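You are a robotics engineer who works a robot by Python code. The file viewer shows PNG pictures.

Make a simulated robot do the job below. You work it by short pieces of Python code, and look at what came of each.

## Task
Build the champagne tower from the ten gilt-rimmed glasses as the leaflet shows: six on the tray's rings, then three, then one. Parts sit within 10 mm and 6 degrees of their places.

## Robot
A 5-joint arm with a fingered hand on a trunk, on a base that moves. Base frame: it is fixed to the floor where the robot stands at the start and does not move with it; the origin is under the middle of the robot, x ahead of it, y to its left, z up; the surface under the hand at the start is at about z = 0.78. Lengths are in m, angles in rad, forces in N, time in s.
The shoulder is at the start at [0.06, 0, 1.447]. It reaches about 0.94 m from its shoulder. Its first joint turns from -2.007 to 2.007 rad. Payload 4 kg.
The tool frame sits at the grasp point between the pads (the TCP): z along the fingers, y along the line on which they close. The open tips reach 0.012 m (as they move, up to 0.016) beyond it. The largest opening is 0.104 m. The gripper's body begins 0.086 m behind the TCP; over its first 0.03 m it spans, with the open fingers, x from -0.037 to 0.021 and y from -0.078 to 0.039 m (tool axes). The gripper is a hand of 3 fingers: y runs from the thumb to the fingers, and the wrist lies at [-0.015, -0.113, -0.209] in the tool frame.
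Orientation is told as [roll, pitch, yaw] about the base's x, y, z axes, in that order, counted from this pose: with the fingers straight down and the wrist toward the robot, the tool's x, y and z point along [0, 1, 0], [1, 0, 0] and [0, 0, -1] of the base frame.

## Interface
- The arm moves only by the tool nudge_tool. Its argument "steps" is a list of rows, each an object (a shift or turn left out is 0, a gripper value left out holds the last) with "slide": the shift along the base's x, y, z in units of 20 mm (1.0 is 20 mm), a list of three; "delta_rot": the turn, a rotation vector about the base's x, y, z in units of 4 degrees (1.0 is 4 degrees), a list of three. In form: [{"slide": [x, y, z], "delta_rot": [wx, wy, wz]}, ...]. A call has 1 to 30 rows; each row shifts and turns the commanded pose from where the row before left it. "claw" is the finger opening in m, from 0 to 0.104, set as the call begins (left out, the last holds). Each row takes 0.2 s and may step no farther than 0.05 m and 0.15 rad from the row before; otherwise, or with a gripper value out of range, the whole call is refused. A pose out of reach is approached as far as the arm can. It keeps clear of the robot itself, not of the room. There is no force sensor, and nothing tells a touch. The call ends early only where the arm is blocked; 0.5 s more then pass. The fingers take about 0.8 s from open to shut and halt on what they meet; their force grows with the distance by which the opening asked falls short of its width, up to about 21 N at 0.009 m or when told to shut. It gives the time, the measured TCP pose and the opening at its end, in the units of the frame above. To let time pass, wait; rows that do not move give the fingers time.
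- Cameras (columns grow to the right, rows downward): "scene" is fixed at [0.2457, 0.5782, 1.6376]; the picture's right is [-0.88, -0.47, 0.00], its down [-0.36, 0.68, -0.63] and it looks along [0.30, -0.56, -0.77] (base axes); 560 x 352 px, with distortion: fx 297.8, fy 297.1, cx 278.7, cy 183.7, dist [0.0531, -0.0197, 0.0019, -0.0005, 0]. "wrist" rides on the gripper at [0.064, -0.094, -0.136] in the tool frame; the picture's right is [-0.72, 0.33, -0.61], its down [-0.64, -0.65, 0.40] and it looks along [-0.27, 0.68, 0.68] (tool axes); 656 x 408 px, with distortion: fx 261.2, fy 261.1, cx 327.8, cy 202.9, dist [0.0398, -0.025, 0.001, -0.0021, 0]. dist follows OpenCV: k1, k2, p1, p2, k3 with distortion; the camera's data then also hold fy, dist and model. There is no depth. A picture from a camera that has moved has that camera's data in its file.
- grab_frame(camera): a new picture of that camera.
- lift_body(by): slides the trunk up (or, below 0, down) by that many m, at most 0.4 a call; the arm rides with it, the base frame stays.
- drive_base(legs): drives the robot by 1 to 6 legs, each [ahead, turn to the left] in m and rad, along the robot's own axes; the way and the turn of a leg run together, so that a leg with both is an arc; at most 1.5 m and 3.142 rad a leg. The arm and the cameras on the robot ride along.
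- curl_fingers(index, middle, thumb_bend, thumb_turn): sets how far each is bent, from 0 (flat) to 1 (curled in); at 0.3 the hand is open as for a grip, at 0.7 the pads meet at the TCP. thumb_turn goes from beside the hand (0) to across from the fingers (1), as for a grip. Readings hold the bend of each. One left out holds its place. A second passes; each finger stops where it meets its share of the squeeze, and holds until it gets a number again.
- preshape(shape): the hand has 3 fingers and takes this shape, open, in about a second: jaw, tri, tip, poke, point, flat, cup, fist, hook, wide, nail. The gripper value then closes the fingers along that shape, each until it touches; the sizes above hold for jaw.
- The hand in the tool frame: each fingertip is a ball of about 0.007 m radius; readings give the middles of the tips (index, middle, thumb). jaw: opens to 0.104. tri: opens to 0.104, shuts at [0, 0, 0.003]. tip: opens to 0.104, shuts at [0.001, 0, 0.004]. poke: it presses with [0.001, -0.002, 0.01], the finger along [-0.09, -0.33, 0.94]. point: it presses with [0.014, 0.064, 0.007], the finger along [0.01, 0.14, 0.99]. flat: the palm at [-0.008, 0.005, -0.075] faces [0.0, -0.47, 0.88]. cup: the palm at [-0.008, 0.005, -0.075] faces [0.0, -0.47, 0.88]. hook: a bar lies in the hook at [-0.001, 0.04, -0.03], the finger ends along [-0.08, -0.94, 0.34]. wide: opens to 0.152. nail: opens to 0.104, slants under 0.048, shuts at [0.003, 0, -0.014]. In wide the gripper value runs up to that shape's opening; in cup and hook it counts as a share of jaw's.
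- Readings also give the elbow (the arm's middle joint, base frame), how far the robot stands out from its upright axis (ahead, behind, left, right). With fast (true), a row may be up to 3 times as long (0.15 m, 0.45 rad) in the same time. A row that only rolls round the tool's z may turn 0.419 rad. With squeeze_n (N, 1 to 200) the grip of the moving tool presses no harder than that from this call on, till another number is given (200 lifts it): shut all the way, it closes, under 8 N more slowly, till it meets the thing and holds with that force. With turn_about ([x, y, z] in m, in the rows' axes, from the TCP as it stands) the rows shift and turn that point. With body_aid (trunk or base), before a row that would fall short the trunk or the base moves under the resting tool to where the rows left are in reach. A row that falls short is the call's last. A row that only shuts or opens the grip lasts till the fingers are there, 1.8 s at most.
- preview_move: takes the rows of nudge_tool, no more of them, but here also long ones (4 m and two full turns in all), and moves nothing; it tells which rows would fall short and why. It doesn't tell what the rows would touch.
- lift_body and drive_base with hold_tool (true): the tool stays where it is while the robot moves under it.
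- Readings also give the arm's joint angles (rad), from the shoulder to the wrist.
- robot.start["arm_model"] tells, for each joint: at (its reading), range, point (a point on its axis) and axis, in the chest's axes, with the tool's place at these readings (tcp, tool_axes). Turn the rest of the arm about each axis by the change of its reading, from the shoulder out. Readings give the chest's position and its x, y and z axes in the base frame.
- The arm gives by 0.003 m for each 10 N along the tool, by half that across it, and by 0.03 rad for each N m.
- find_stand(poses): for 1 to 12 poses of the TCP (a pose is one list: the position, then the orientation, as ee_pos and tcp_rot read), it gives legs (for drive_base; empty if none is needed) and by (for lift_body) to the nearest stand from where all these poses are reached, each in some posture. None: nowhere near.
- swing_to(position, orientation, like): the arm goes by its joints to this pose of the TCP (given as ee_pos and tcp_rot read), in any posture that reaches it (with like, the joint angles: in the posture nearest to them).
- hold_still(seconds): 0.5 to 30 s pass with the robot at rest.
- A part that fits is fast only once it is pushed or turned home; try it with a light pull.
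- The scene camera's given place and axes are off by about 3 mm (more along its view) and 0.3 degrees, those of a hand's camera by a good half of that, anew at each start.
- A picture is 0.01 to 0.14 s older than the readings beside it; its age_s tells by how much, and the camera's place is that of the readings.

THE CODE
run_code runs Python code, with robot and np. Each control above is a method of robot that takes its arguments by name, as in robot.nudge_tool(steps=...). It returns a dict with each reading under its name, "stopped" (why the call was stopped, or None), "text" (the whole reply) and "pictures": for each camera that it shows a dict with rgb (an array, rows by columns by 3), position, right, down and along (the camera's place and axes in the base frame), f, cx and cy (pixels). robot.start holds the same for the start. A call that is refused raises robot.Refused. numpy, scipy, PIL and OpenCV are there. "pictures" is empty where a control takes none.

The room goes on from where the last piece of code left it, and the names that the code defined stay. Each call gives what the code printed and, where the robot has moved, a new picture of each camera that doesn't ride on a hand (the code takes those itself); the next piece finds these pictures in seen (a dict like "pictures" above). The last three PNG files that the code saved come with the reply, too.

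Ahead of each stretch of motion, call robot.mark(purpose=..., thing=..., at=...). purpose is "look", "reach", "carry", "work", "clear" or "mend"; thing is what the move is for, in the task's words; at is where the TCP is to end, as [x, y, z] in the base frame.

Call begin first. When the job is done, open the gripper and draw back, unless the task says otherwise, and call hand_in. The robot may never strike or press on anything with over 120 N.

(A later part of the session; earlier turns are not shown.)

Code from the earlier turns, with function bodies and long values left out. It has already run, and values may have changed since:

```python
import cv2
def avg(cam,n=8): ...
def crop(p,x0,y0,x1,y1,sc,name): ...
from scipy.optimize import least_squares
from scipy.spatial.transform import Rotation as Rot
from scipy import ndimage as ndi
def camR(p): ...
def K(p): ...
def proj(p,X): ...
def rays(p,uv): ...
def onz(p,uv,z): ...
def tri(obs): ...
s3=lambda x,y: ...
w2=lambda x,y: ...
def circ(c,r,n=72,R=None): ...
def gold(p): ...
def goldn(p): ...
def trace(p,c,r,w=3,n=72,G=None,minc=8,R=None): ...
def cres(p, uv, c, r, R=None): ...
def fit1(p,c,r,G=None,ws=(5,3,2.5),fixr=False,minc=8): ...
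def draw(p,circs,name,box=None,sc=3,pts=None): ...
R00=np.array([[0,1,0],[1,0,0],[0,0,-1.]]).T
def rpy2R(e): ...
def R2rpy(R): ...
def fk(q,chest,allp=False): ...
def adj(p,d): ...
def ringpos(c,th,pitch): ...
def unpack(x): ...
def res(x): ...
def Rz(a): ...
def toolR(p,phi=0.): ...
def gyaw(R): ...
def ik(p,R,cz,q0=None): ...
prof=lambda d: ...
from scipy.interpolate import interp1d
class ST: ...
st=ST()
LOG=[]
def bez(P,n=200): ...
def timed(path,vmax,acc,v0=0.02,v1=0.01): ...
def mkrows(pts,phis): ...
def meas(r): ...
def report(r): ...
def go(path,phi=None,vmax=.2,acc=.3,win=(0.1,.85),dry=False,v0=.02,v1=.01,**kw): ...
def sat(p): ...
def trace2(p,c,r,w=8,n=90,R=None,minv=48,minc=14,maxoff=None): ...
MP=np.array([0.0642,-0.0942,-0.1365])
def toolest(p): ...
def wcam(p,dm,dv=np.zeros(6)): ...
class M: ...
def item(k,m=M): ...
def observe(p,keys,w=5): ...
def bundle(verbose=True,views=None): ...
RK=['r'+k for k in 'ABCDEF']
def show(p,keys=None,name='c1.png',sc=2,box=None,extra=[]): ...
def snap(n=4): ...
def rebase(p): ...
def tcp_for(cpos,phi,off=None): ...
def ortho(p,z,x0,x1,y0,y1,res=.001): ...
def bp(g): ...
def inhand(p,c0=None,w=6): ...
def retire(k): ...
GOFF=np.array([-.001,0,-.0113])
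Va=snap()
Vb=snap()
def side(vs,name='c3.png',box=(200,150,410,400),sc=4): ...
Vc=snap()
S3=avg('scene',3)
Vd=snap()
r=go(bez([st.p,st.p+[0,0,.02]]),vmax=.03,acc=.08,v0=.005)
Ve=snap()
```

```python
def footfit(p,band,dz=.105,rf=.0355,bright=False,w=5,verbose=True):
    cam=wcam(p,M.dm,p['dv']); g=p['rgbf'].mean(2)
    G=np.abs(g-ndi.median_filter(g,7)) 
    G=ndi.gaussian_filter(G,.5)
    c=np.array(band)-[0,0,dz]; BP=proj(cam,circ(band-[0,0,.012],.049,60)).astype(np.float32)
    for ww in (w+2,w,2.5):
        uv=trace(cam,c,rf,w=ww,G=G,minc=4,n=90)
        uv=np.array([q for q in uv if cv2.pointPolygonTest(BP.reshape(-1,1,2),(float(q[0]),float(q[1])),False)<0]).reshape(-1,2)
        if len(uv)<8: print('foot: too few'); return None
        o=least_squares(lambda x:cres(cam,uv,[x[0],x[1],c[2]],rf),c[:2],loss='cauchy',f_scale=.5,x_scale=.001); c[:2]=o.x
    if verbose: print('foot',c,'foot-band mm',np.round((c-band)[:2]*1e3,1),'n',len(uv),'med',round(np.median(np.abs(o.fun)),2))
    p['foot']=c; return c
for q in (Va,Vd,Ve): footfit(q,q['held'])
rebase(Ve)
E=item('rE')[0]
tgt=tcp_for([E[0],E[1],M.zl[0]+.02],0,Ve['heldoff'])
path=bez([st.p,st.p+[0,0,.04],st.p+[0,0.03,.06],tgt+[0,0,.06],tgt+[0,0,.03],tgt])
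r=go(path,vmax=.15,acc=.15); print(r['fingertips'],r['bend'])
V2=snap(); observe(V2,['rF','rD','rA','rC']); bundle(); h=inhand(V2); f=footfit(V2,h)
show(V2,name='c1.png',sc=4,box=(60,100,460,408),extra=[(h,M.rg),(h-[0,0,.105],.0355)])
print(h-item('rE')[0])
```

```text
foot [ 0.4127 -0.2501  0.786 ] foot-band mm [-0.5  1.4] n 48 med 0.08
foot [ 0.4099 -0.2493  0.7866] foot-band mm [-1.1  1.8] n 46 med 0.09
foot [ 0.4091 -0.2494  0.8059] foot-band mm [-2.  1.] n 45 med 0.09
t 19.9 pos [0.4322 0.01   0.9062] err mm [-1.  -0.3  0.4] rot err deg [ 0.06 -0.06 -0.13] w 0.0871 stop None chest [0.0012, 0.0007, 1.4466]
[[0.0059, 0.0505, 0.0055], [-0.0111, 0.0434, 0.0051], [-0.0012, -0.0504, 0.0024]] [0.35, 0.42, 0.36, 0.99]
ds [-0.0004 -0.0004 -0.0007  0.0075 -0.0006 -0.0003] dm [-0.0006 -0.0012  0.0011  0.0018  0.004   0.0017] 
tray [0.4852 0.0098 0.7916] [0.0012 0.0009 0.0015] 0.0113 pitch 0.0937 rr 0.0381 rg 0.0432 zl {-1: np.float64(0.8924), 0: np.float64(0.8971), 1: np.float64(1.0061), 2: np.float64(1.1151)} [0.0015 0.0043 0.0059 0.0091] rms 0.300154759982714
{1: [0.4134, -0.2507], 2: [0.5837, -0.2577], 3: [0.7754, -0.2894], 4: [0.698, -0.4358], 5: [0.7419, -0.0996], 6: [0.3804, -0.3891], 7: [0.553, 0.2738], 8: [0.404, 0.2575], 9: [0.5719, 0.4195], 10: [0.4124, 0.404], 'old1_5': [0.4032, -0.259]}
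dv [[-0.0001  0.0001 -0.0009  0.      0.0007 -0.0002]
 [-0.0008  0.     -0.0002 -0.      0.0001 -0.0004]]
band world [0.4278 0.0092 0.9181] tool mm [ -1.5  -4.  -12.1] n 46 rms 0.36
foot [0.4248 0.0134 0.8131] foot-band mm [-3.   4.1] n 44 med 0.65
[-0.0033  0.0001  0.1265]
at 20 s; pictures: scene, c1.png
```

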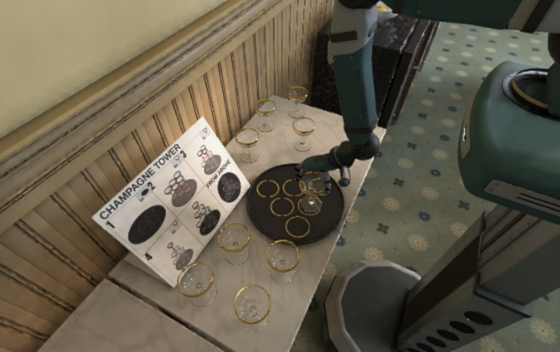

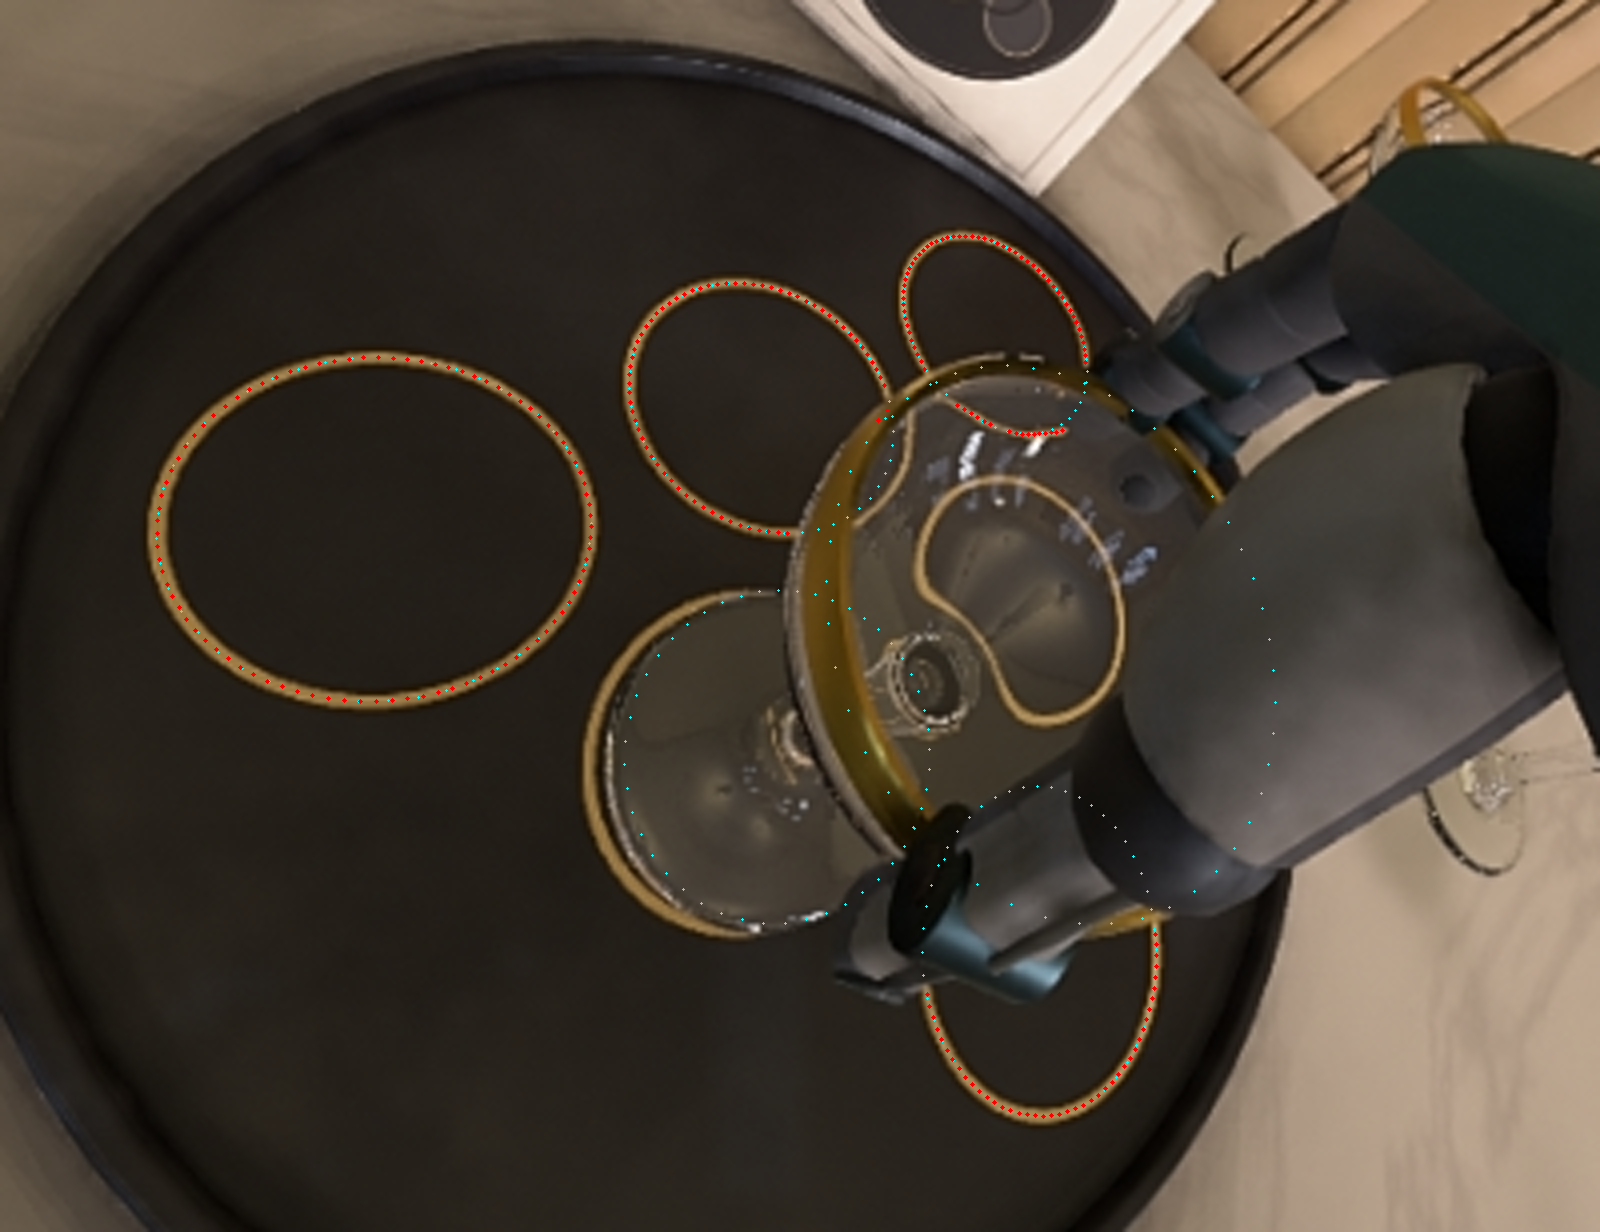

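```python
HB=.1058
def set_down(p,goal,dz=-.0003,vmax=.04):
    # goal: where the band centre is to end
    rebase(p); d=np.array(goal)+[0,0,dz]-p['held']; tgt=st.p+d; print('shift mm',np.round(d*1e3,1))
    return go(bez([st.p,st.p+[d[0],d[1],d[2]*.3],st.p+[d[0],d[1],d[2]*.6],tgt]),vmax=vmax,acc=.06,v0=.015,v1=.004)
E=item('rE')[0]
r=set_down(V2,[E[0]+.0004,E[1]-.0006,M.c[2]+HB]); print(r['fingertips'])
Vp=snap(); observe(Vp,['rF','rD']); bundle(False); inhand(Vp)
robot.mark(purpose='clear',thing='first glass',at=(st.p+[0,0,.05]).tolist())
r=robot.nudge_tool(steps=[{}],claw=.098,squeeze_n=200); report(r); print(r['fingertips'],r['bend'])
Vq=snap(); Vq['ep'],Vq['eR'],Vq['dv']=Vp['ep'],Vp['eR'],Vp['dv']; h=inhand(Vq); print(h-item('rE')[0])
side([Vp,Vq])
```

```text
shift mm [  3.7  -0.7 -21. ]
t 21.4 pos [0.4361 0.0086 0.8882] err mm [ 0.6 -1.4  3.2] rot err deg [-0.12 -0.34 -0.03] w 0.088 stop None chest [-0.0009, -0.0008, 1.4474]
[[0.0063, 0.051, 0.0051], [-0.0111, 0.0434, 0.0051], [0.0015, -0.051, 0.0037]]
band world [0.4327 0.0097 0.9012] tool mm [ -0.7  -3.6 -12.9] n 50 rms 0.5
t 22.6 pos [0.4363 0.0089 0.885 ] err mm [ 0.8 -1.1 -0. ] rot err deg [ 0.   0.  -0.2] w 0.0925 stop None chest [-0.0004, -0.0012, 1.4472]
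[[0.0057, 0.0536, 0.0057], [-0.0117, 0.0476, 0.0053], [0.0017, -0.0561, 0.0022]] [0.34, 0.38, 0.33, 0.97]
band world [0.4327 0.0112 0.9041] tool mm [  0.8  -3.6 -15.7] n 50 rms 0.42
[0.0013 0.0025 0.1127]
at 23 s; pictures: scene, c3.png
```

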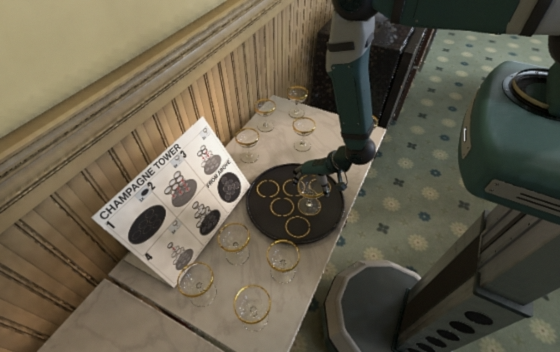

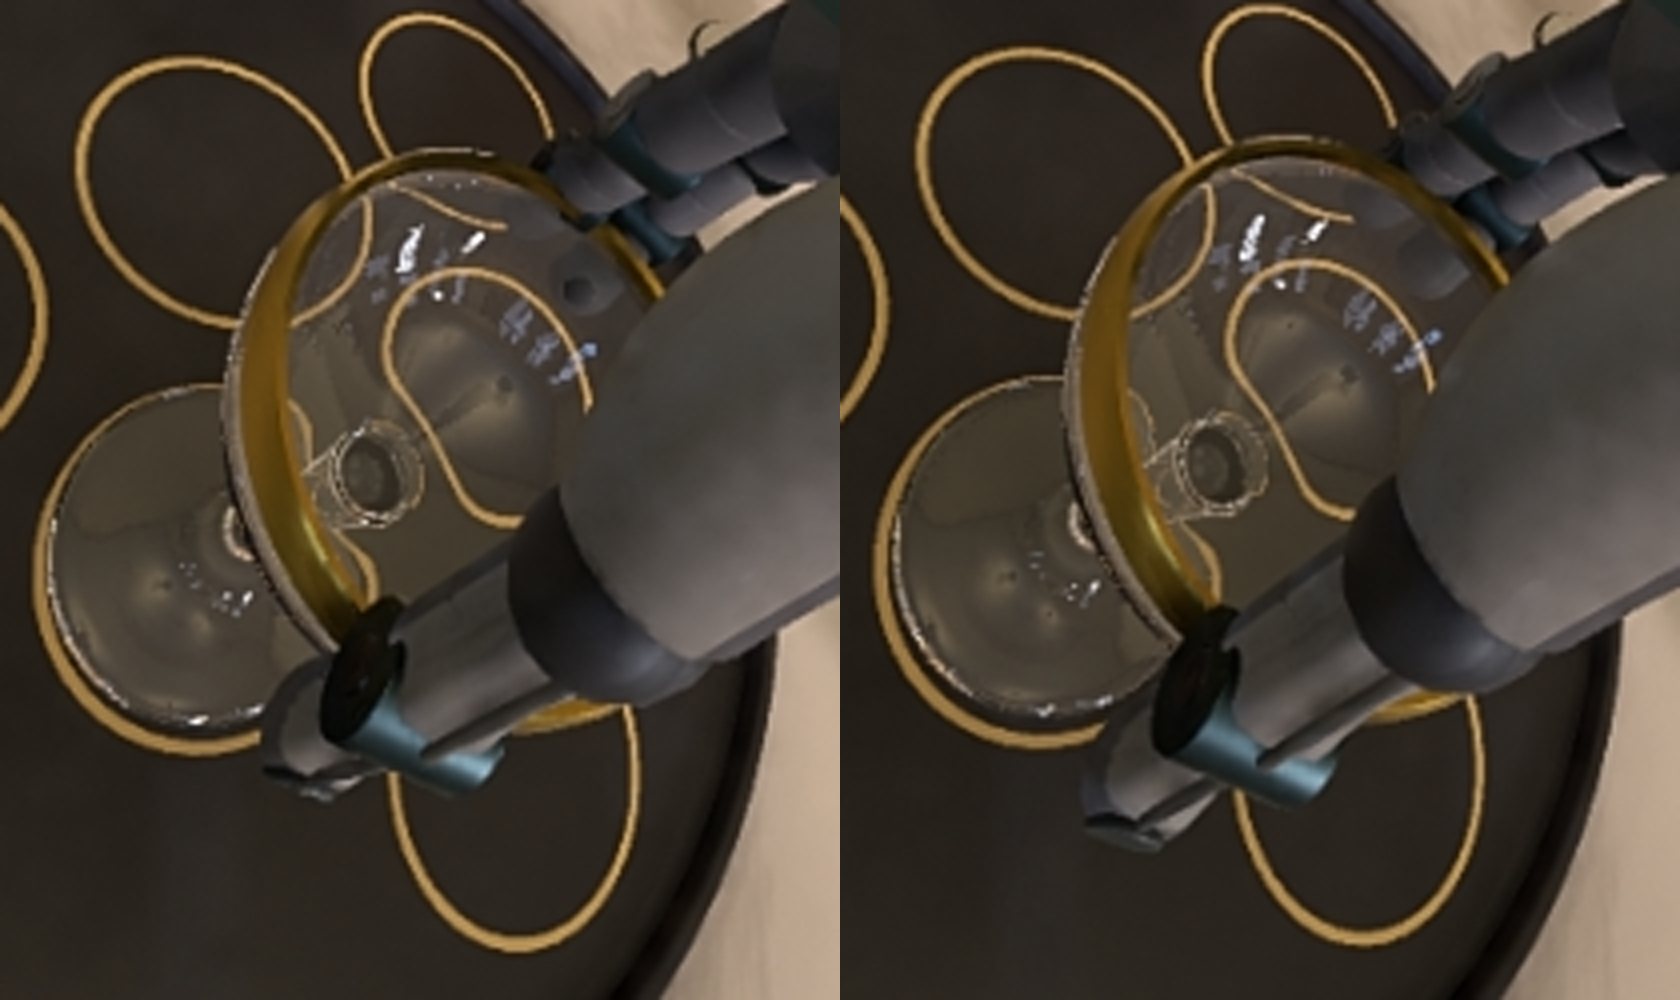

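```python
print(LOG[-2]['text']);print(LOG[-1]['text'])
r=robot.nudge_tool(steps=[{}],claw=.104); report(r); print(r['text'])
Vr=snap(); observe(Vr,['rF','rD']); bundle(); h=inhand(Vr,GOFF+[0,-.003,-.004]); print(h-item('rE')[0])
side([Vq,Vr])
```

```text
time_s: 21.4
ee_pos: [0.4361, 0.0086, 0.8882]
tcp_rot: [-0.002, -0.006, -0.014]
gripper_width: 0.088
shape: jaw
bend: [0.35, 0.42, 0.36, 0.98]
fingertips: [[0.0063, 0.051, 0.0051], [-0.0111, 0.0434, 0.0051], [0.0015, -0.051, 0.0037]]
joint angles: [0.016, 1.468, 0.0, 2.004, 0.0, -0.981, 0.0]
elbow: [0.4005, -0.0062, 1.4431]
joints allow a turn about the tool's z of: [0.0, 0.0]
trunk travel left (down, up): [-0.96, 0.03]
robot x, y, heading: [-0.0036, -0.0018, -0.002]
stands out: [0.507, 0.286, 0.326, 0.326]
chest position: [-0.0009, -0.0008, 1.4474]
chest axes: [[1.0, 0.0002, 0.0005], [-0.0002, 1.0, -0.0004], [-0.0005, 0.0004, 1.0]]
time_s: 22.6
ee_pos: [0.4363, 0.0089, 0.885]
tcp_rot: [0.0, 0.0, -0.017]
gripper_width: 0.0925
shape: jaw
bend: [0.34, 0.38, 0.33, 0.97]
fingertips: [[0.0057, 0.0536, 0.0057], [-0.0117, 0.0476, 0.0053], [0.0017, -0.0561, 0.0022]]
joint angles: [0.016, 1.473, 0.0, 1.997, 0.0, -0.976, 0.0]
elbow: [0.401, -0.0051, 1.4428]
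joints allow a turn about the tool's z of: [0.0, 0.0]
trunk travel left (down, up): [-0.96, 0.03]
robot x, y, heading: [-0.0036, -0.0018, -0.002]
stands out: [0.509, 0.286, 0.326, 0.326]
chest position: [-0.0004, -0.0012, 1.4472]
chest axes: [[1.0, -0.0002, 0.0001], [0.0002, 1.0, -0.0001], [-0.0001, 0.0001, 1.0]]
t 27.8 pos [0.4367 0.009  0.8846] err mm [ 1.2 -1.  -0.4] rot err deg [-0.   -0.06 -0.09] w 0.099 stop None chest [-0.0003, 0.0004, 1.4474]
time_s: 27.8
ee_pos: [0.4367, 0.009, 0.8846]
tcp_rot: [0.0, -0.001, -0.015]
gripper_width: 0.099
shape: jaw
bend: [0.3, 0.3, 0.33, 0.97]
fingertips: [[0.0059, 0.0592, 0.0027], [-0.0105, 0.059, 0.0049], [-0.0003, -0.0598, 0.0017]]
joint angles: [0.016, 1.475, 0.0, 1.997, 0.0, -0.977, 0.0]
elbow: [0.401, -0.0051, 1.4428]
joints allow a turn about the tool's z of: [0.0, 0.0]
trunk travel left (down, up): [-0.96, 0.03]
robot x, y, heading: [-0.0036, -0.0018, -0.002]
stands out: [0.512, 0.286, 0.326, 0.326]
chest position: [-0.0003, 0.0004, 1.4474]
chest axes: [[1.0, 0.0, 0.0], [0.0, 1.0, -0.0001], [0.0, 0.0001, 1.0]]
ds [-0.0002 -0.0005  0.0004  0.0074 -0.0005  0.    ] dm [-0.0009 -0.0005  0.0016  0.0015  0.0038  0.0018] 
tray [0.4855 0.009  0.7911] [0.0011 0.0008 0.0015] 0.0117 pitch 0.0937 rr 0.0381 rg 0.0432 zl {-1: np.float64(0.8919), 0: np.float64(0.8966), 1: np.float64(1.0056), 2: np.float64(1.1146)} [0.0014 0.0043 0.0059 0.0091] rms 0.31760048786511946
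{1: [0.4137, -0.2514], 2: [0.584, -0.2584], 3: [0.7758, -0.29], 4: [0.6984, -0.4365], 5: [0.7421, -0.1002], 6: [0.3809, -0.3898], 7: [0.5531, 0.2731], 8: [0.4042, 0.2567], 9: [0.572, 0.4188], 10: [0.4125, 0.4032], 'old1_5': [0.4035, -0.2597]}
dv [[ 0.0002  0.0007  0.      0.0005 -0.     -0.0005]
 [ 0.0007  0.0004  0.0004  0.0002 -0.0009 -0.0004]]
band world [0.4329 0.0096 0.9016] tool mm [  0.3  -3.5 -16.2] n 48 rms 0.83
[0.0015 0.0013 0.1105]
at 28 s; pictures: scene, c3.png
```

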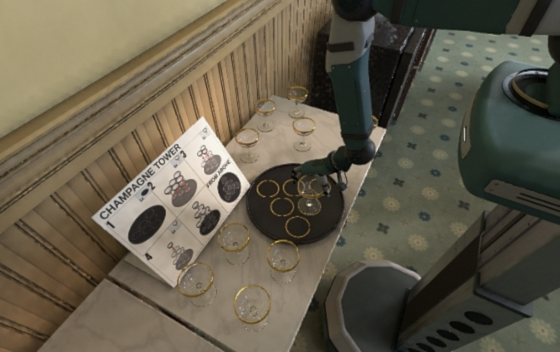

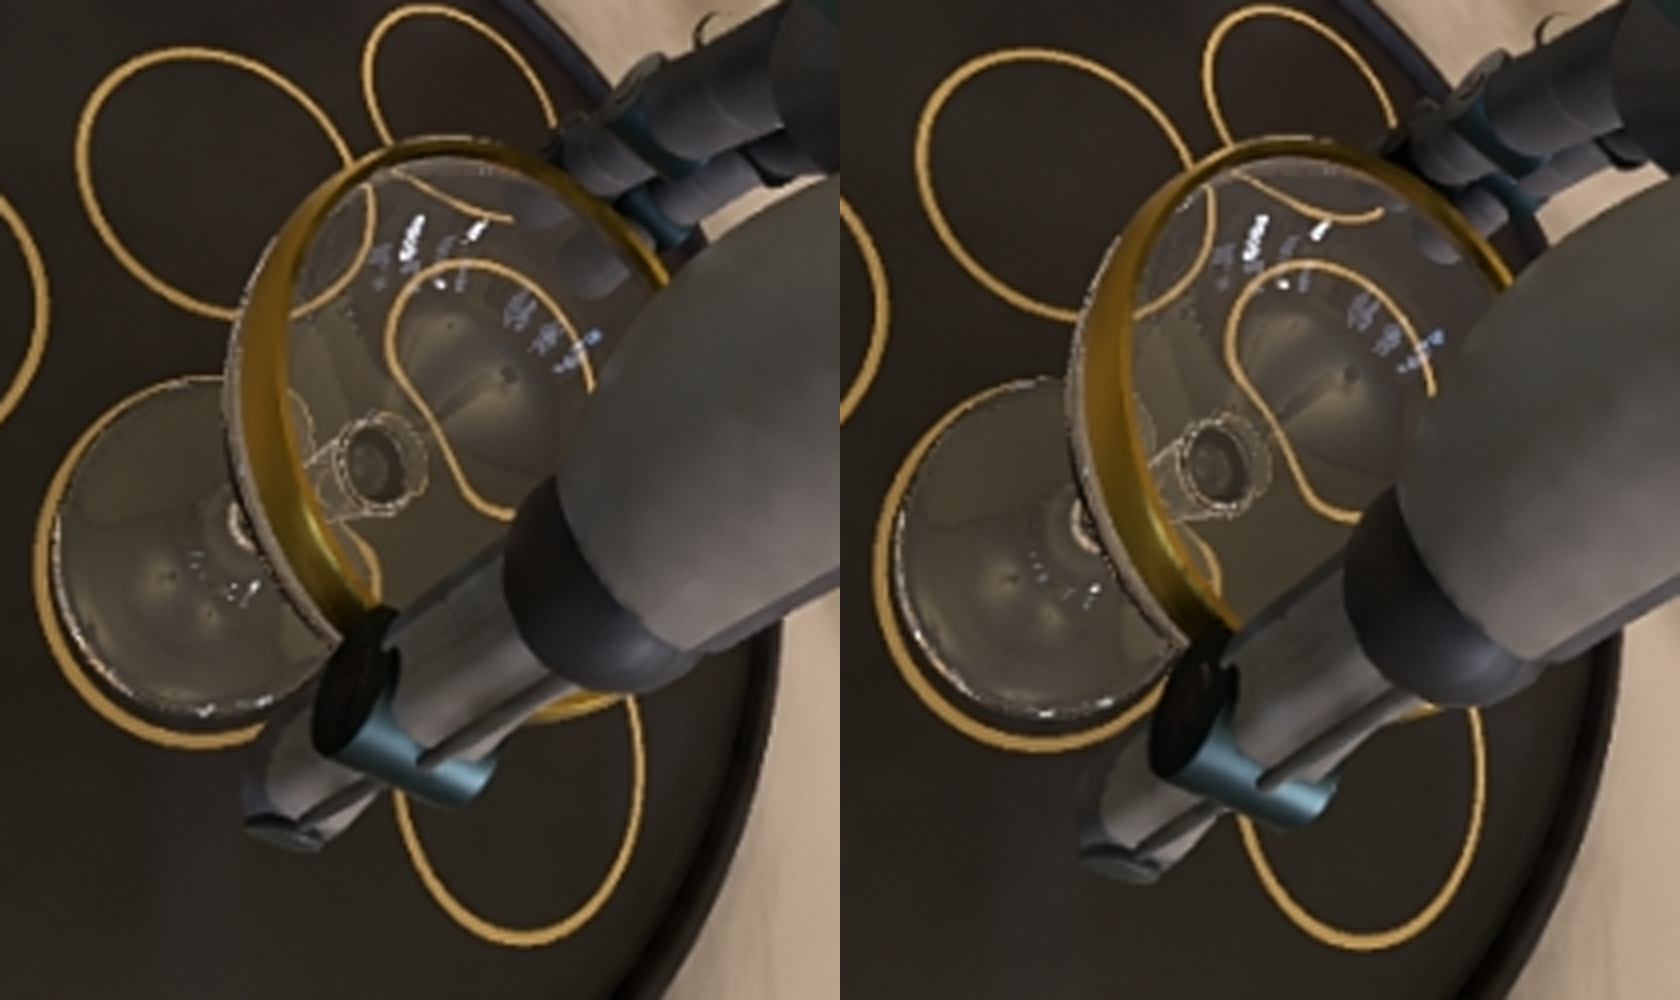

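```python
M.G['E']=[.4325,.0098,0]; M.zl={-1:M.zl[-1],0:.901,1:1.0135,2:1.126}
STAND=[2,3,4,5,6,7,8,9,10,'E']
# outline relative to the band centre: (dz, r)
OUT=np.array([(.0035,.043),(0,.044),(-.006,.0447),(-.012,.0435),(-.019,.0395),(-.027,.033),(-.034,.022),(-.04,.008),(-.045,.005),(-.1,.005),(-.104,.012),(-.106,.0358),(-.1093,.0358)])
_s=np.r_[0,np.cumsum(np.linalg.norm(np.diff(OUT,axis=0),axis=1))]; OUTD=interp1d(_s,OUT,axis=0)(np.linspace(0,_s[-1]-1e-9,70))
OUTD=np.r_[OUTD,[(.0035,r) for r in np.linspace(0,.04,11)],[(-.1093,r) for r in np.linspace(0,.033,10)]]
def gap_gg(a,b):
    d=np.linalg.norm((a-b)[:2]); dr=np.maximum(d-OUTD[:,1][:,None]-OUTD[:,1][None],0); dz=(a[2]+OUTD[:,0])[:,None]-(b[2]+OUTD[:,0])[None]
    return np.hypot(dr,dz).min()
def gap_pg(P,b):
    d=np.linalg.norm(P[:,:2]-b[:2],axis=1); return np.hypot(np.maximum(d[:,None]-OUTD[:,1][None],0),P[:,2][:,None]-b[2]-OUTD[:,0][None]).min(1)
HOPEN=np.array([[.006,.059,.003,.0075],[-.011,.059,.004,.0075],[.007,.062,-.012,.009],[-.012,.063,-.016,.009],[.009,.064,-.035,.01],[-.014,.064,-.04,.01],[0,-.06,.002,.0085],[0,-.059,-.008,.0085],[.005,-.059,-.018,.009],[-.005,-.059,-.018,.009],[0,-.048,-.045,.012],[0,-.03,-.07,.025],[0,.03,-.085,.03],[.064,-.094,-.136,.035],[-.015,-.113,-.209,.06]])
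def check(path,phi,held=None,skip=(),win=(.1,.85)):
    s=np.r_[0,np.cumsum(np.linalg.norm(np.diff(path,axis=0),axis=1))]; u=s/s[-1]
    a=np.clip((u-win[0])/(win[1]-win[0]),0,1); phis=st.phi+(phi-st.phi)*(3*a*a-2*a**3)
    out={}
    for p,f,uu in list(zip(path,phis,u))[::3]+[(path[-1],phis[-1],1.)]:
        R=toolR(p,f); P=p+HOPEN[:,:3]@R.T
        for k in STAND:
            if k in skip: continue
            b=item(k)[0]
            if np.linalg.norm((b-p)[:2])>.25: continue
            gh=(gap_pg(P,b)-HOPEN[:,3]).min(); out[('hand',k)]=min(out.get(('hand',k),(9,0)),(round(gh*1e3,1),round(uu,2))) if ('hand',k) in out else (round(gh*1e3,1),round(uu,2))
            if held is not None:
                gg=(round(gap_gg(p+R@held,b)*1e3,1),round(uu,2)); out[('glass',k)]=min(out[('glass',k)],gg) if ('glass',k) in out else gg
    print('gaps mm',{k:(float(v[0]),float(v[1])) for k,v in out.items() if v[0]<40})
def goff(phi):
    R=Rot.from_rotvec([phi,0,0]).as_matrix()@R00
    return np.array([-.001,-.002,-.0035])+R.T@np.array([0,0,.007])
def vis(): return [k for k in STAND]
def reach_path(k,phi,up=.06,top=None,hov=.045):
    tgt=tcp_for(item(k)[0],phi,goff(phi)); h=tgt+[0,0,hov]; a=st.p
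    top=max(a[2]+up,h[2]+.03) if top is None else top
    a1=a+[0,0,.025]
    path=np.r_[bez([a,a1],10)[:-1],bez([a1,[*a[:2],top],[*a[:2],top+.01],[*h[:2],top+.01],[*h[:2],max(h[2]+.03,(top+h[2])/2)],h])]
    return path,tgt
def look(k,rings=RK):
    V=snap(); observe(V,rings+vis(),w=6); bundle(False); observe(V,rings+vis(),w=4); bundle(); show(V)
    print('glass',k,item(k)[0],'in tool mm',np.round((item(k)[0]-V['ep']-V['dv'][:3])@V['eR']*1e3,1),{k:len(v) for k,v in V['obs'].items()}); return V
rebase(Vr)
phi=np.radians(-15)
path,tgt=reach_path(2,phi); check(path,phi,win=(.2,.85)); go(path,phi,dry=True,win=(.2,.85))
B=item('rB')[0]; pB=tcp_for([*B[:2],M.zl[0]],phi,goff(phi)); print(gyaw(toolR(pB,phi)))
_p=st.phi; st.phi=phi; check(bez([pB+[0,0,.03],pB]),phi,held=goff(phi),skip=[2]); st.phi=_p
# thumb joint position from the picture
cam=wcam(Vd,M.dm,Vd['dv']); d=rays(cam,[(290.5,318)])[0]@Vd['eR']; o_=MP+M.dm[:3]
print('thumb joint face',o_+d*(.0105-o_[0])/d[0])
```

```text
gaps mm {('hand', 'E'): (2.1, 0.0), ('hand', 2): (24.1, 1.0)}
13 every row is in reach
fingertips at the last pose, as now bent (base frame): [[0.645, -0.261, 0.922], [0.643, -0.278, 0.925], [0.526, -0.252, 0.924]]
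14.381478175418287
gaps mm {('hand', 'E'): (5.1, 0.99), ('glass', 'E'): (4.2, 0.98)}
thumb joint face [ 0.0105 -0.0534 -0.0233]
at 28 s; pictures: scene
```

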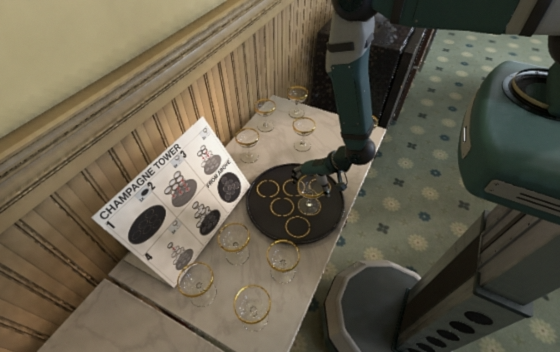

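```python
HOPEN[8:10,2]=-.022
phi=np.radians(-16)
path,tgt=reach_path(2,phi)
robot.mark(purpose='reach',thing='second glass',at=tgt.tolist())
r=go(path,phi,win=(.2,.85),vmax=.2,acc=.2,v0=.015)
V=look(2)
S=adj(avg('scene',2),M.ds); draw(S,[item(k) for k in STAND],'c2.png',(220,70,400,250),6)
```

```text
t 31.0 pos [ 0.5866 -0.2596  0.925 ] err mm [ 0.6 -1.  -1.3] rot err deg [0.12 0.51 0.09] w 0.099 stop None chest [-0.0003, 0.0003, 1.4474]
ds [-0.0012 -0.001   0.0007  0.0069 -0.0015 -0.0022] dm [-0.0014  0.0002  0.0015  0.0029  0.0028  0.0002] 
tray [0.4861 0.008  0.791 ] [0.001  0.0007 0.0014] 0.0094 pitch 0.0938 rr 0.0382 rg 0.0432 zl {-1: np.float64(0.8922), 0: np.float64(0.8965), 1: np.float64(1.0055), 2: np.float64(1.1145)} [0.0013 0.0043 0.0058 0.0091] rms 0.32478170006878165
{1: [0.4136, -0.2522], 2: [0.5835, -0.2596], 3: [0.7753, -0.2919], 4: [0.6975, -0.4378], 5: [0.742, -0.1016], 6: [0.3804, -0.3904], 7: [0.5541, 0.2722], 8: [0.4052, 0.2562], 9: [0.5733, 0.4179], 10: [0.4138, 0.4026], 'old1_5': [0.4033, -0.2605], 'E': [0.4325, 0.0098]}
dv [[ 0.0007  0.0002  0.0004  0.0001 -0.0009 -0.0004]
 [ 0.0008  0.0008  0.0001  0.0003  0.0003  0.0002]]
glass 2 [ 0.5835 -0.2596  0.8922] in tool mm [ 8.3 -2.2 32.3] {2: 72, 3: 55, 5: 24}
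scene std 0.4011887851731602
at 31 s; pictures: scene, c1.png, c2.png
```

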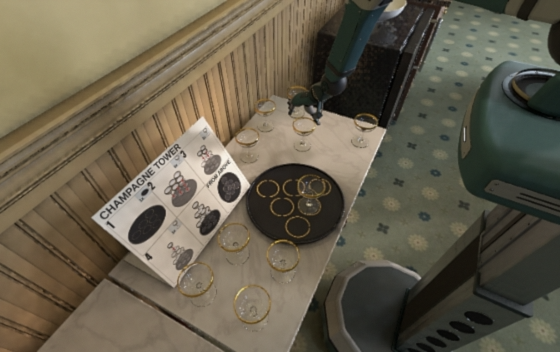

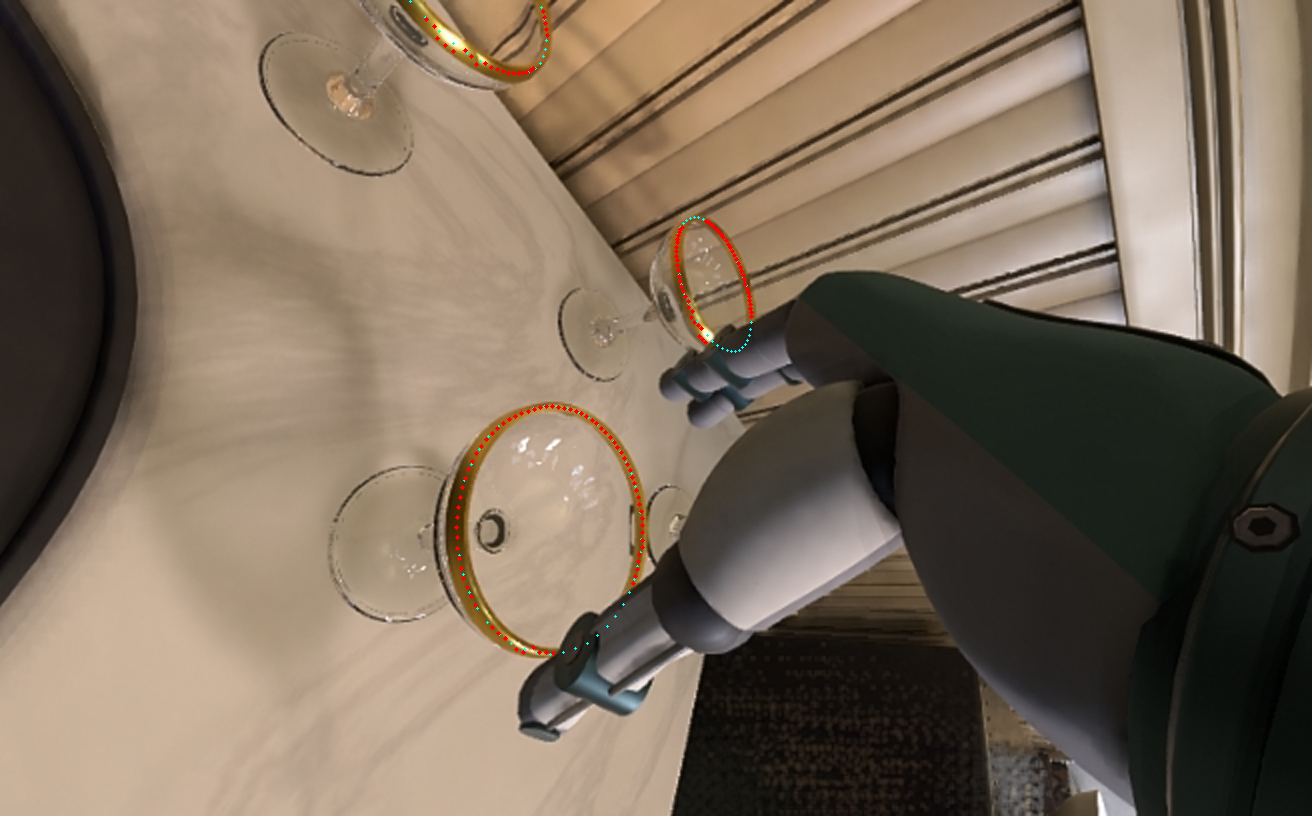

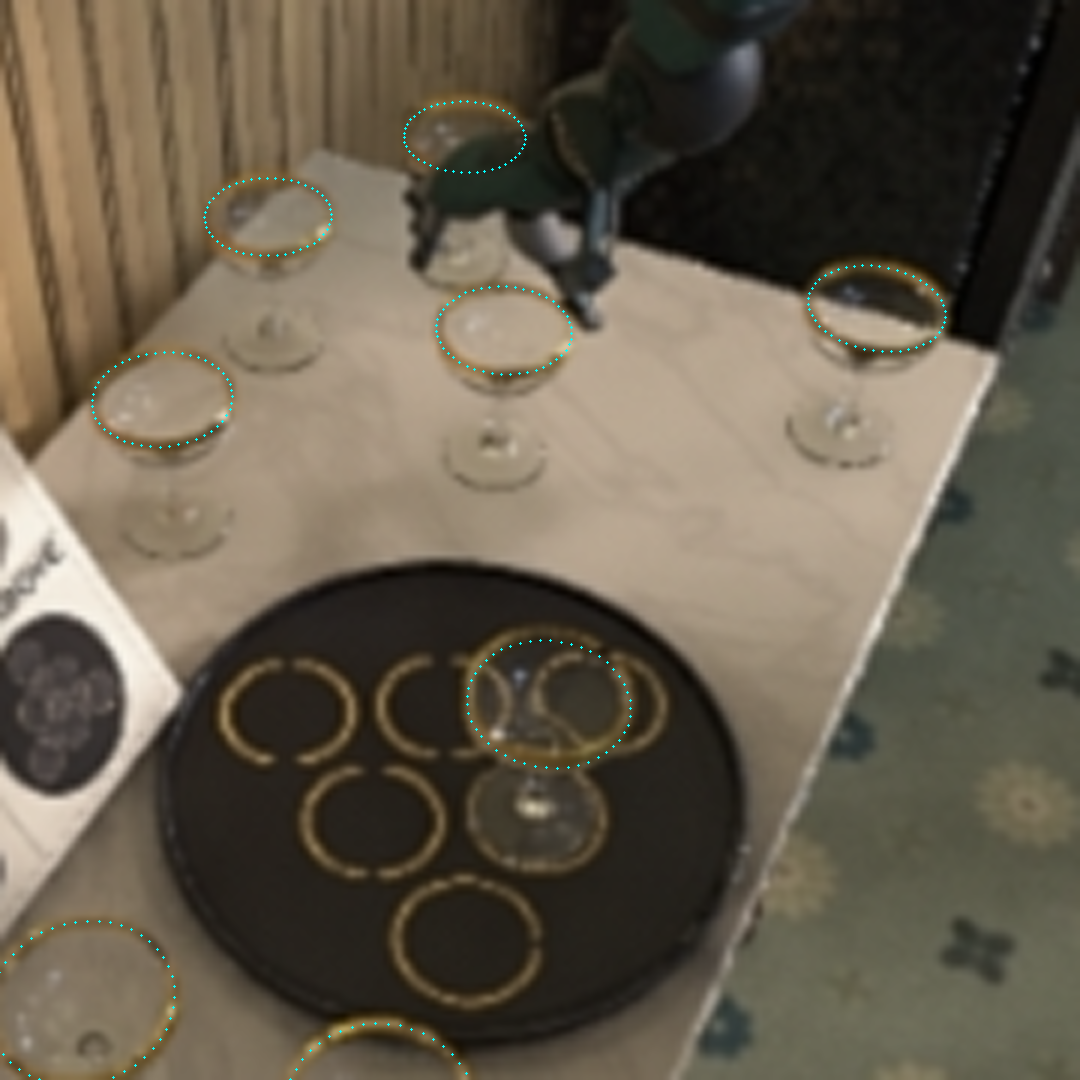

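```python
import inspect
def cr(cam,uv,c,r):
    X=onz(cam,uv,c[2]); d=X[:,:2]-c[:2]; a=np.arctan2(d[:,1],d[:,0])
    P=proj(cam,c+r*np.c_[np.cos(a),np.sin(a),0*a]); T=proj(cam,c+r*np.c_[np.cos(a+.01),np.sin(a+.01),0*a])-P; T/=np.linalg.norm(T,axis=1,keepdims=True)
    e=uv-P; return e[:,0]*T[:,1]-e[:,1]*T[:,0]
isring=lambda k:isinstance(k,str) and k[0]=='r'
def local(p,free=(),verbose=True,freez=False):
    # this view's pose (against known things) and the places of the glasses in 'free'
    free=[k for k in free if k in p['obs']]
    x0=np.r_[p['dv'],np.array([M.G[k][:2] for k in free]).ravel()]
    def f(x):
        cam=wcam(p,M.dm,x[:6]); o=[]
        for k,uv in p['obs'].items():
            c,r=item(k)
            if k in free: j=6+2*free.index(k); c=np.r_[x[j:j+2],c[2]]
            o.append(cr(cam,uv[::2],c,r)/(.35 if isring(k) else 1.2))
        d=np.concatenate(o+[np.zeros(0)]); d=np.sign(d)*np.sqrt(np.log1p(d*d*2)/2)
        return np.r_[d,x[:6]/[.001,.001,.0007,.002,.002,.002],(x[6:]-x0[6:])/.01]
    o=least_squares(f,x0,x_scale=.001); p['dv']=o.x[:6]
    for j,k in enumerate(free): M.G[k][:2]=o.x[6+2*j:8+2*j].tolist()
    if verbose: print('dv',np.round(o.x[:6]*1e3,1),{k:np.round(M.G[k][:2],4).tolist() for k in free},{k:(len(v),round(float(np.median(np.abs(cr(wcam(p,M.dm,p['dv']),v,*item(k))))),2)) for k,v in p['obs'].items()})
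M.zl={-1:M.zl[-1],0:M.c[2]+.110,1:M.c[2]+.110+.1128,2:M.c[2]+.110+2*.1128}
M.G['E']=[item('rE')[0][0]+.0015,item('rE')[0][1]+.0012,0]
def grip(k,V,wait=9):
    rebase(V); tgt=tcp_for(item(k)[0],st.phi,goff(st.phi))
    go(bez([st.p,[tgt[0],tgt[1],st.p[2]-.015],[tgt[0],tgt[1],tgt[2]+.01],tgt]),vmax=.08,acc=.2)
    Va=snap(); Va['dv']=V['dv']*.5; inhand(Va,goff(st.phi)); footfit(Va,Va['held'])
    r=robot.nudge_tool(steps=[{}]*wait,claw=0,squeeze_n=14); report(r); print(r['fingertips'],r['bend'])
    Vb=snap(); Vb['ep'],Vb['eR'],Vb['dv']=Va['ep'],Va['eR'],Va['dv']; inhand(Vb,goff(st.phi)); footfit(Vb,Vb['held'])
    side([Va,Vb],box=(170,150,410,400),sc=3.5)
    STAND.remove(k); return Va,Vb
Va,Vb=grip(2,V)
```

```text
t 32.5 pos [ 0.5857 -0.2606  0.8816] err mm [ 0.2 -0.7  0. ] rot err deg [-0.03  0.12  0.05] w 0.099 stop None chest [-0.0004, 0.0003, 1.4474]
band world [ 0.5831 -0.2593  0.8919] tool mm [ -2.8  -2.3 -10.2] n 48 rms 0.36
foot [ 0.5827 -0.2586  0.7869] foot-band mm [-0.4  0.7] n 59 med 0.16
t 35.0 pos [ 0.5855 -0.2606  0.8818] err mm [-0.  -0.7  0.2] rot err deg [-0.02  0.18  0.05] w 0.0824 stop None chest [-0.0003, 0.0003, 1.4474]
[[0.0061, 0.0481, 0.0056], [-0.0109, 0.0465, 0.004], [0.0002, -0.0468, 0.0027]] [0.38, 0.4, 0.39, 0.98]
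band world [ 0.584  -0.2592  0.893 ] tool mm [ -2.9  -1.4 -11.3] n 45 rms 0.29
foot [ 0.5841 -0.2587  0.788 ] foot-band mm [0.2 0.6] n 61 med 0.25
at 35 s; pictures: scene, c3.png
```

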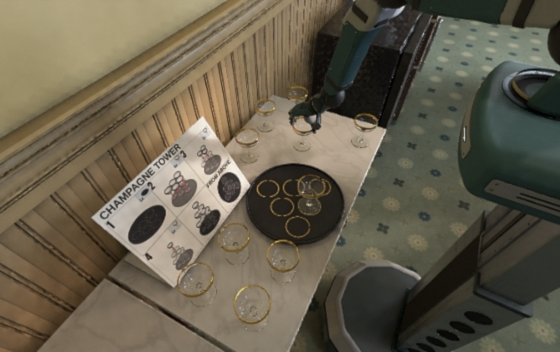

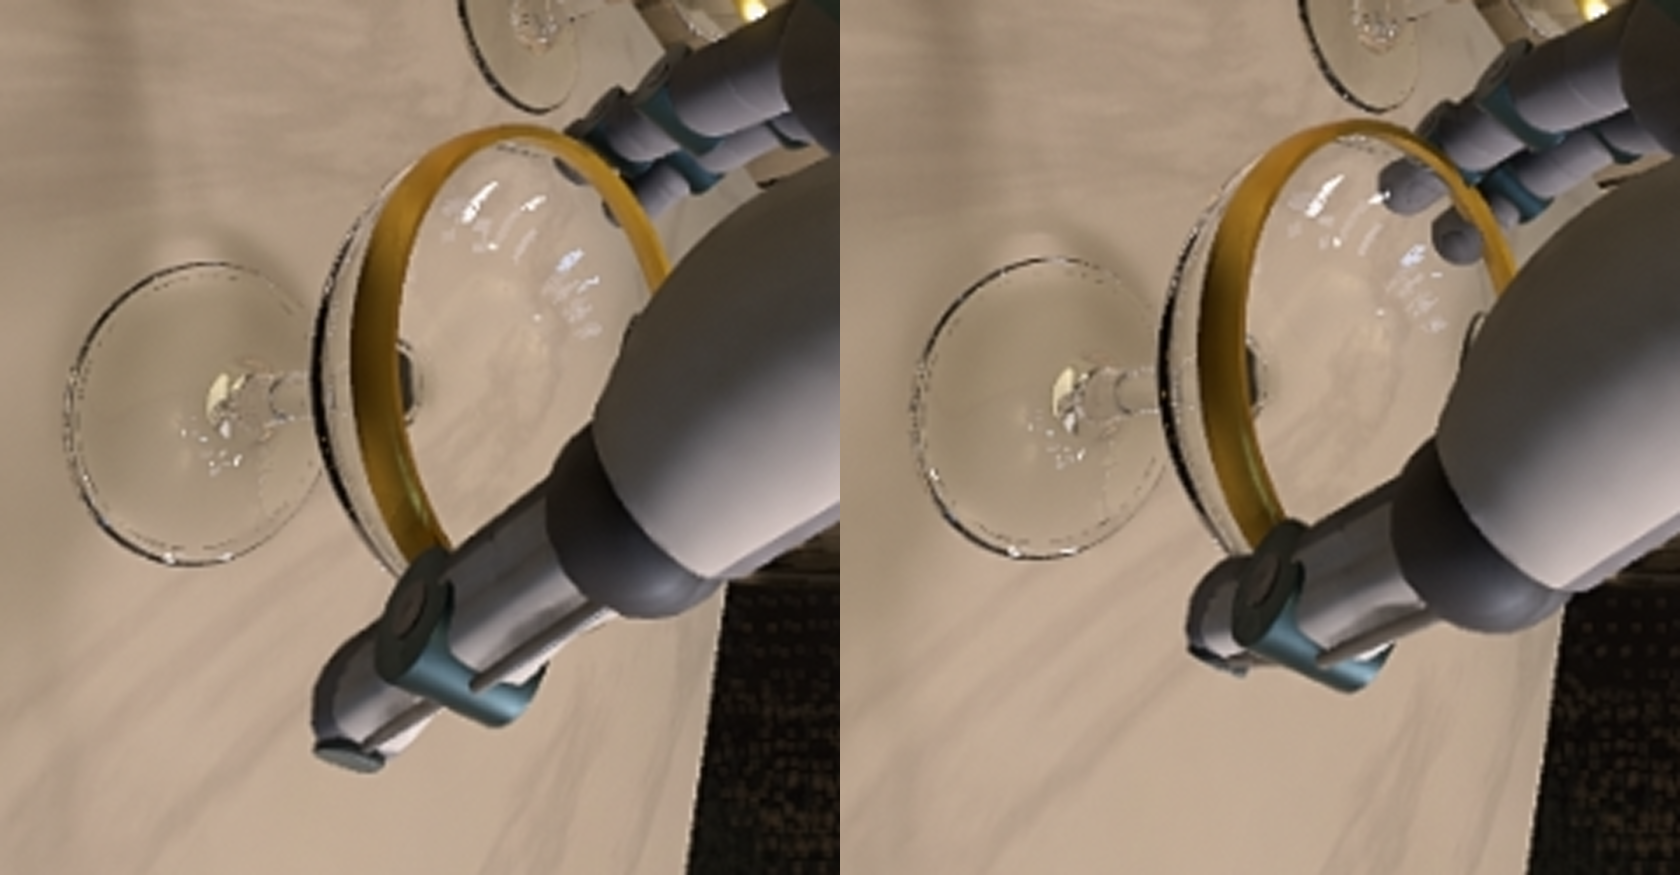

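```python
def carry_path(goal,off,top,hov=.028,side_=(0,0)):
    h=tcp_for(goal,st.phi,off)+[0,0,hov]; a=st.p; s=np.r_[side_,0]
    a1=a+[0,0,.012]
    return np.r_[bez([a,a1],10)[:-1],bez([a1,[*a[:2],top],[*a[:2],top],np.r_[h[:2],top]+s,np.r_[h[:2],top]+s*.7,h])]
def hover_look(keys,free=(),off=None,box=(40,60,460,408)):
    V=snap(); observe(V,keys,w=6); local(V,free,False); observe(V,keys,w=4); local(V,free)
    h=inhand(V,off); footfit(V,h)
    show(V,name='c1.png',sc=4,box=box,extra=[(h,M.rg),(h-[0,0,.105],.0355)]); return V
rebase(Va)
goalB=np.r_[item('rB')[0][:2]+[.0005,-.0012],M.zl[0]]
path=carry_path(goalB,Vb['heldoff'],.965,side_=(.005,-.01)); check(path,st.phi,held=Vb['heldoff'])
robot.mark(purpose='carry',thing='second glass to its ring',at=tcp_for(goalB,st.phi,Vb['heldoff']).tolist())
r=go(path,vmax=.15,acc=.12,v0=.005); print(r['fingertips'])
V=hover_look(['rA','rD','rF','E'],free=['E'],off=Vb['heldoff'])
print(V['held']-goalB, np.array(M.G['E'][:2])-item('rE')[0][:2])
```

```text
gaps mm {('hand', 'E'): (19.9, 1.0), ('glass', 'E'): (12.8, 1.0)}
t 38.6 pos [ 0.5163 -0.0396  0.9179] err mm [0.8 0.2 0.5] rot err deg [-0.13  0.08  0.12] w 0.0824 stop None chest [-0.0002, 0.0003, 1.4474]
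[[0.0052, 0.0482, 0.0044], [-0.0112, 0.0468, 0.0039], [0.0002, -0.0468, 0.0027]]
dv [ 0.6 -0.6  0.3  0.   0.1 -0.1] {'E': [0.434, 0.0088]} {'rA': (90, 0.04), 'rD': (80, 0.05), 'rF': (21, 0.03), 'E': (61, 0.34)}
band world [ 0.5135 -0.0402  0.9312] tool mm [ -3.1  -2.3 -12.2] n 46 rms 0.52
foot [ 0.5137 -0.0378  0.8262] foot-band mm [0.2 2.4] n 40 med 0.56
[-0.0005 -0.0003  0.0302] [0.0021 0.0013]
at 39 s; pictures: scene, c1.png
```

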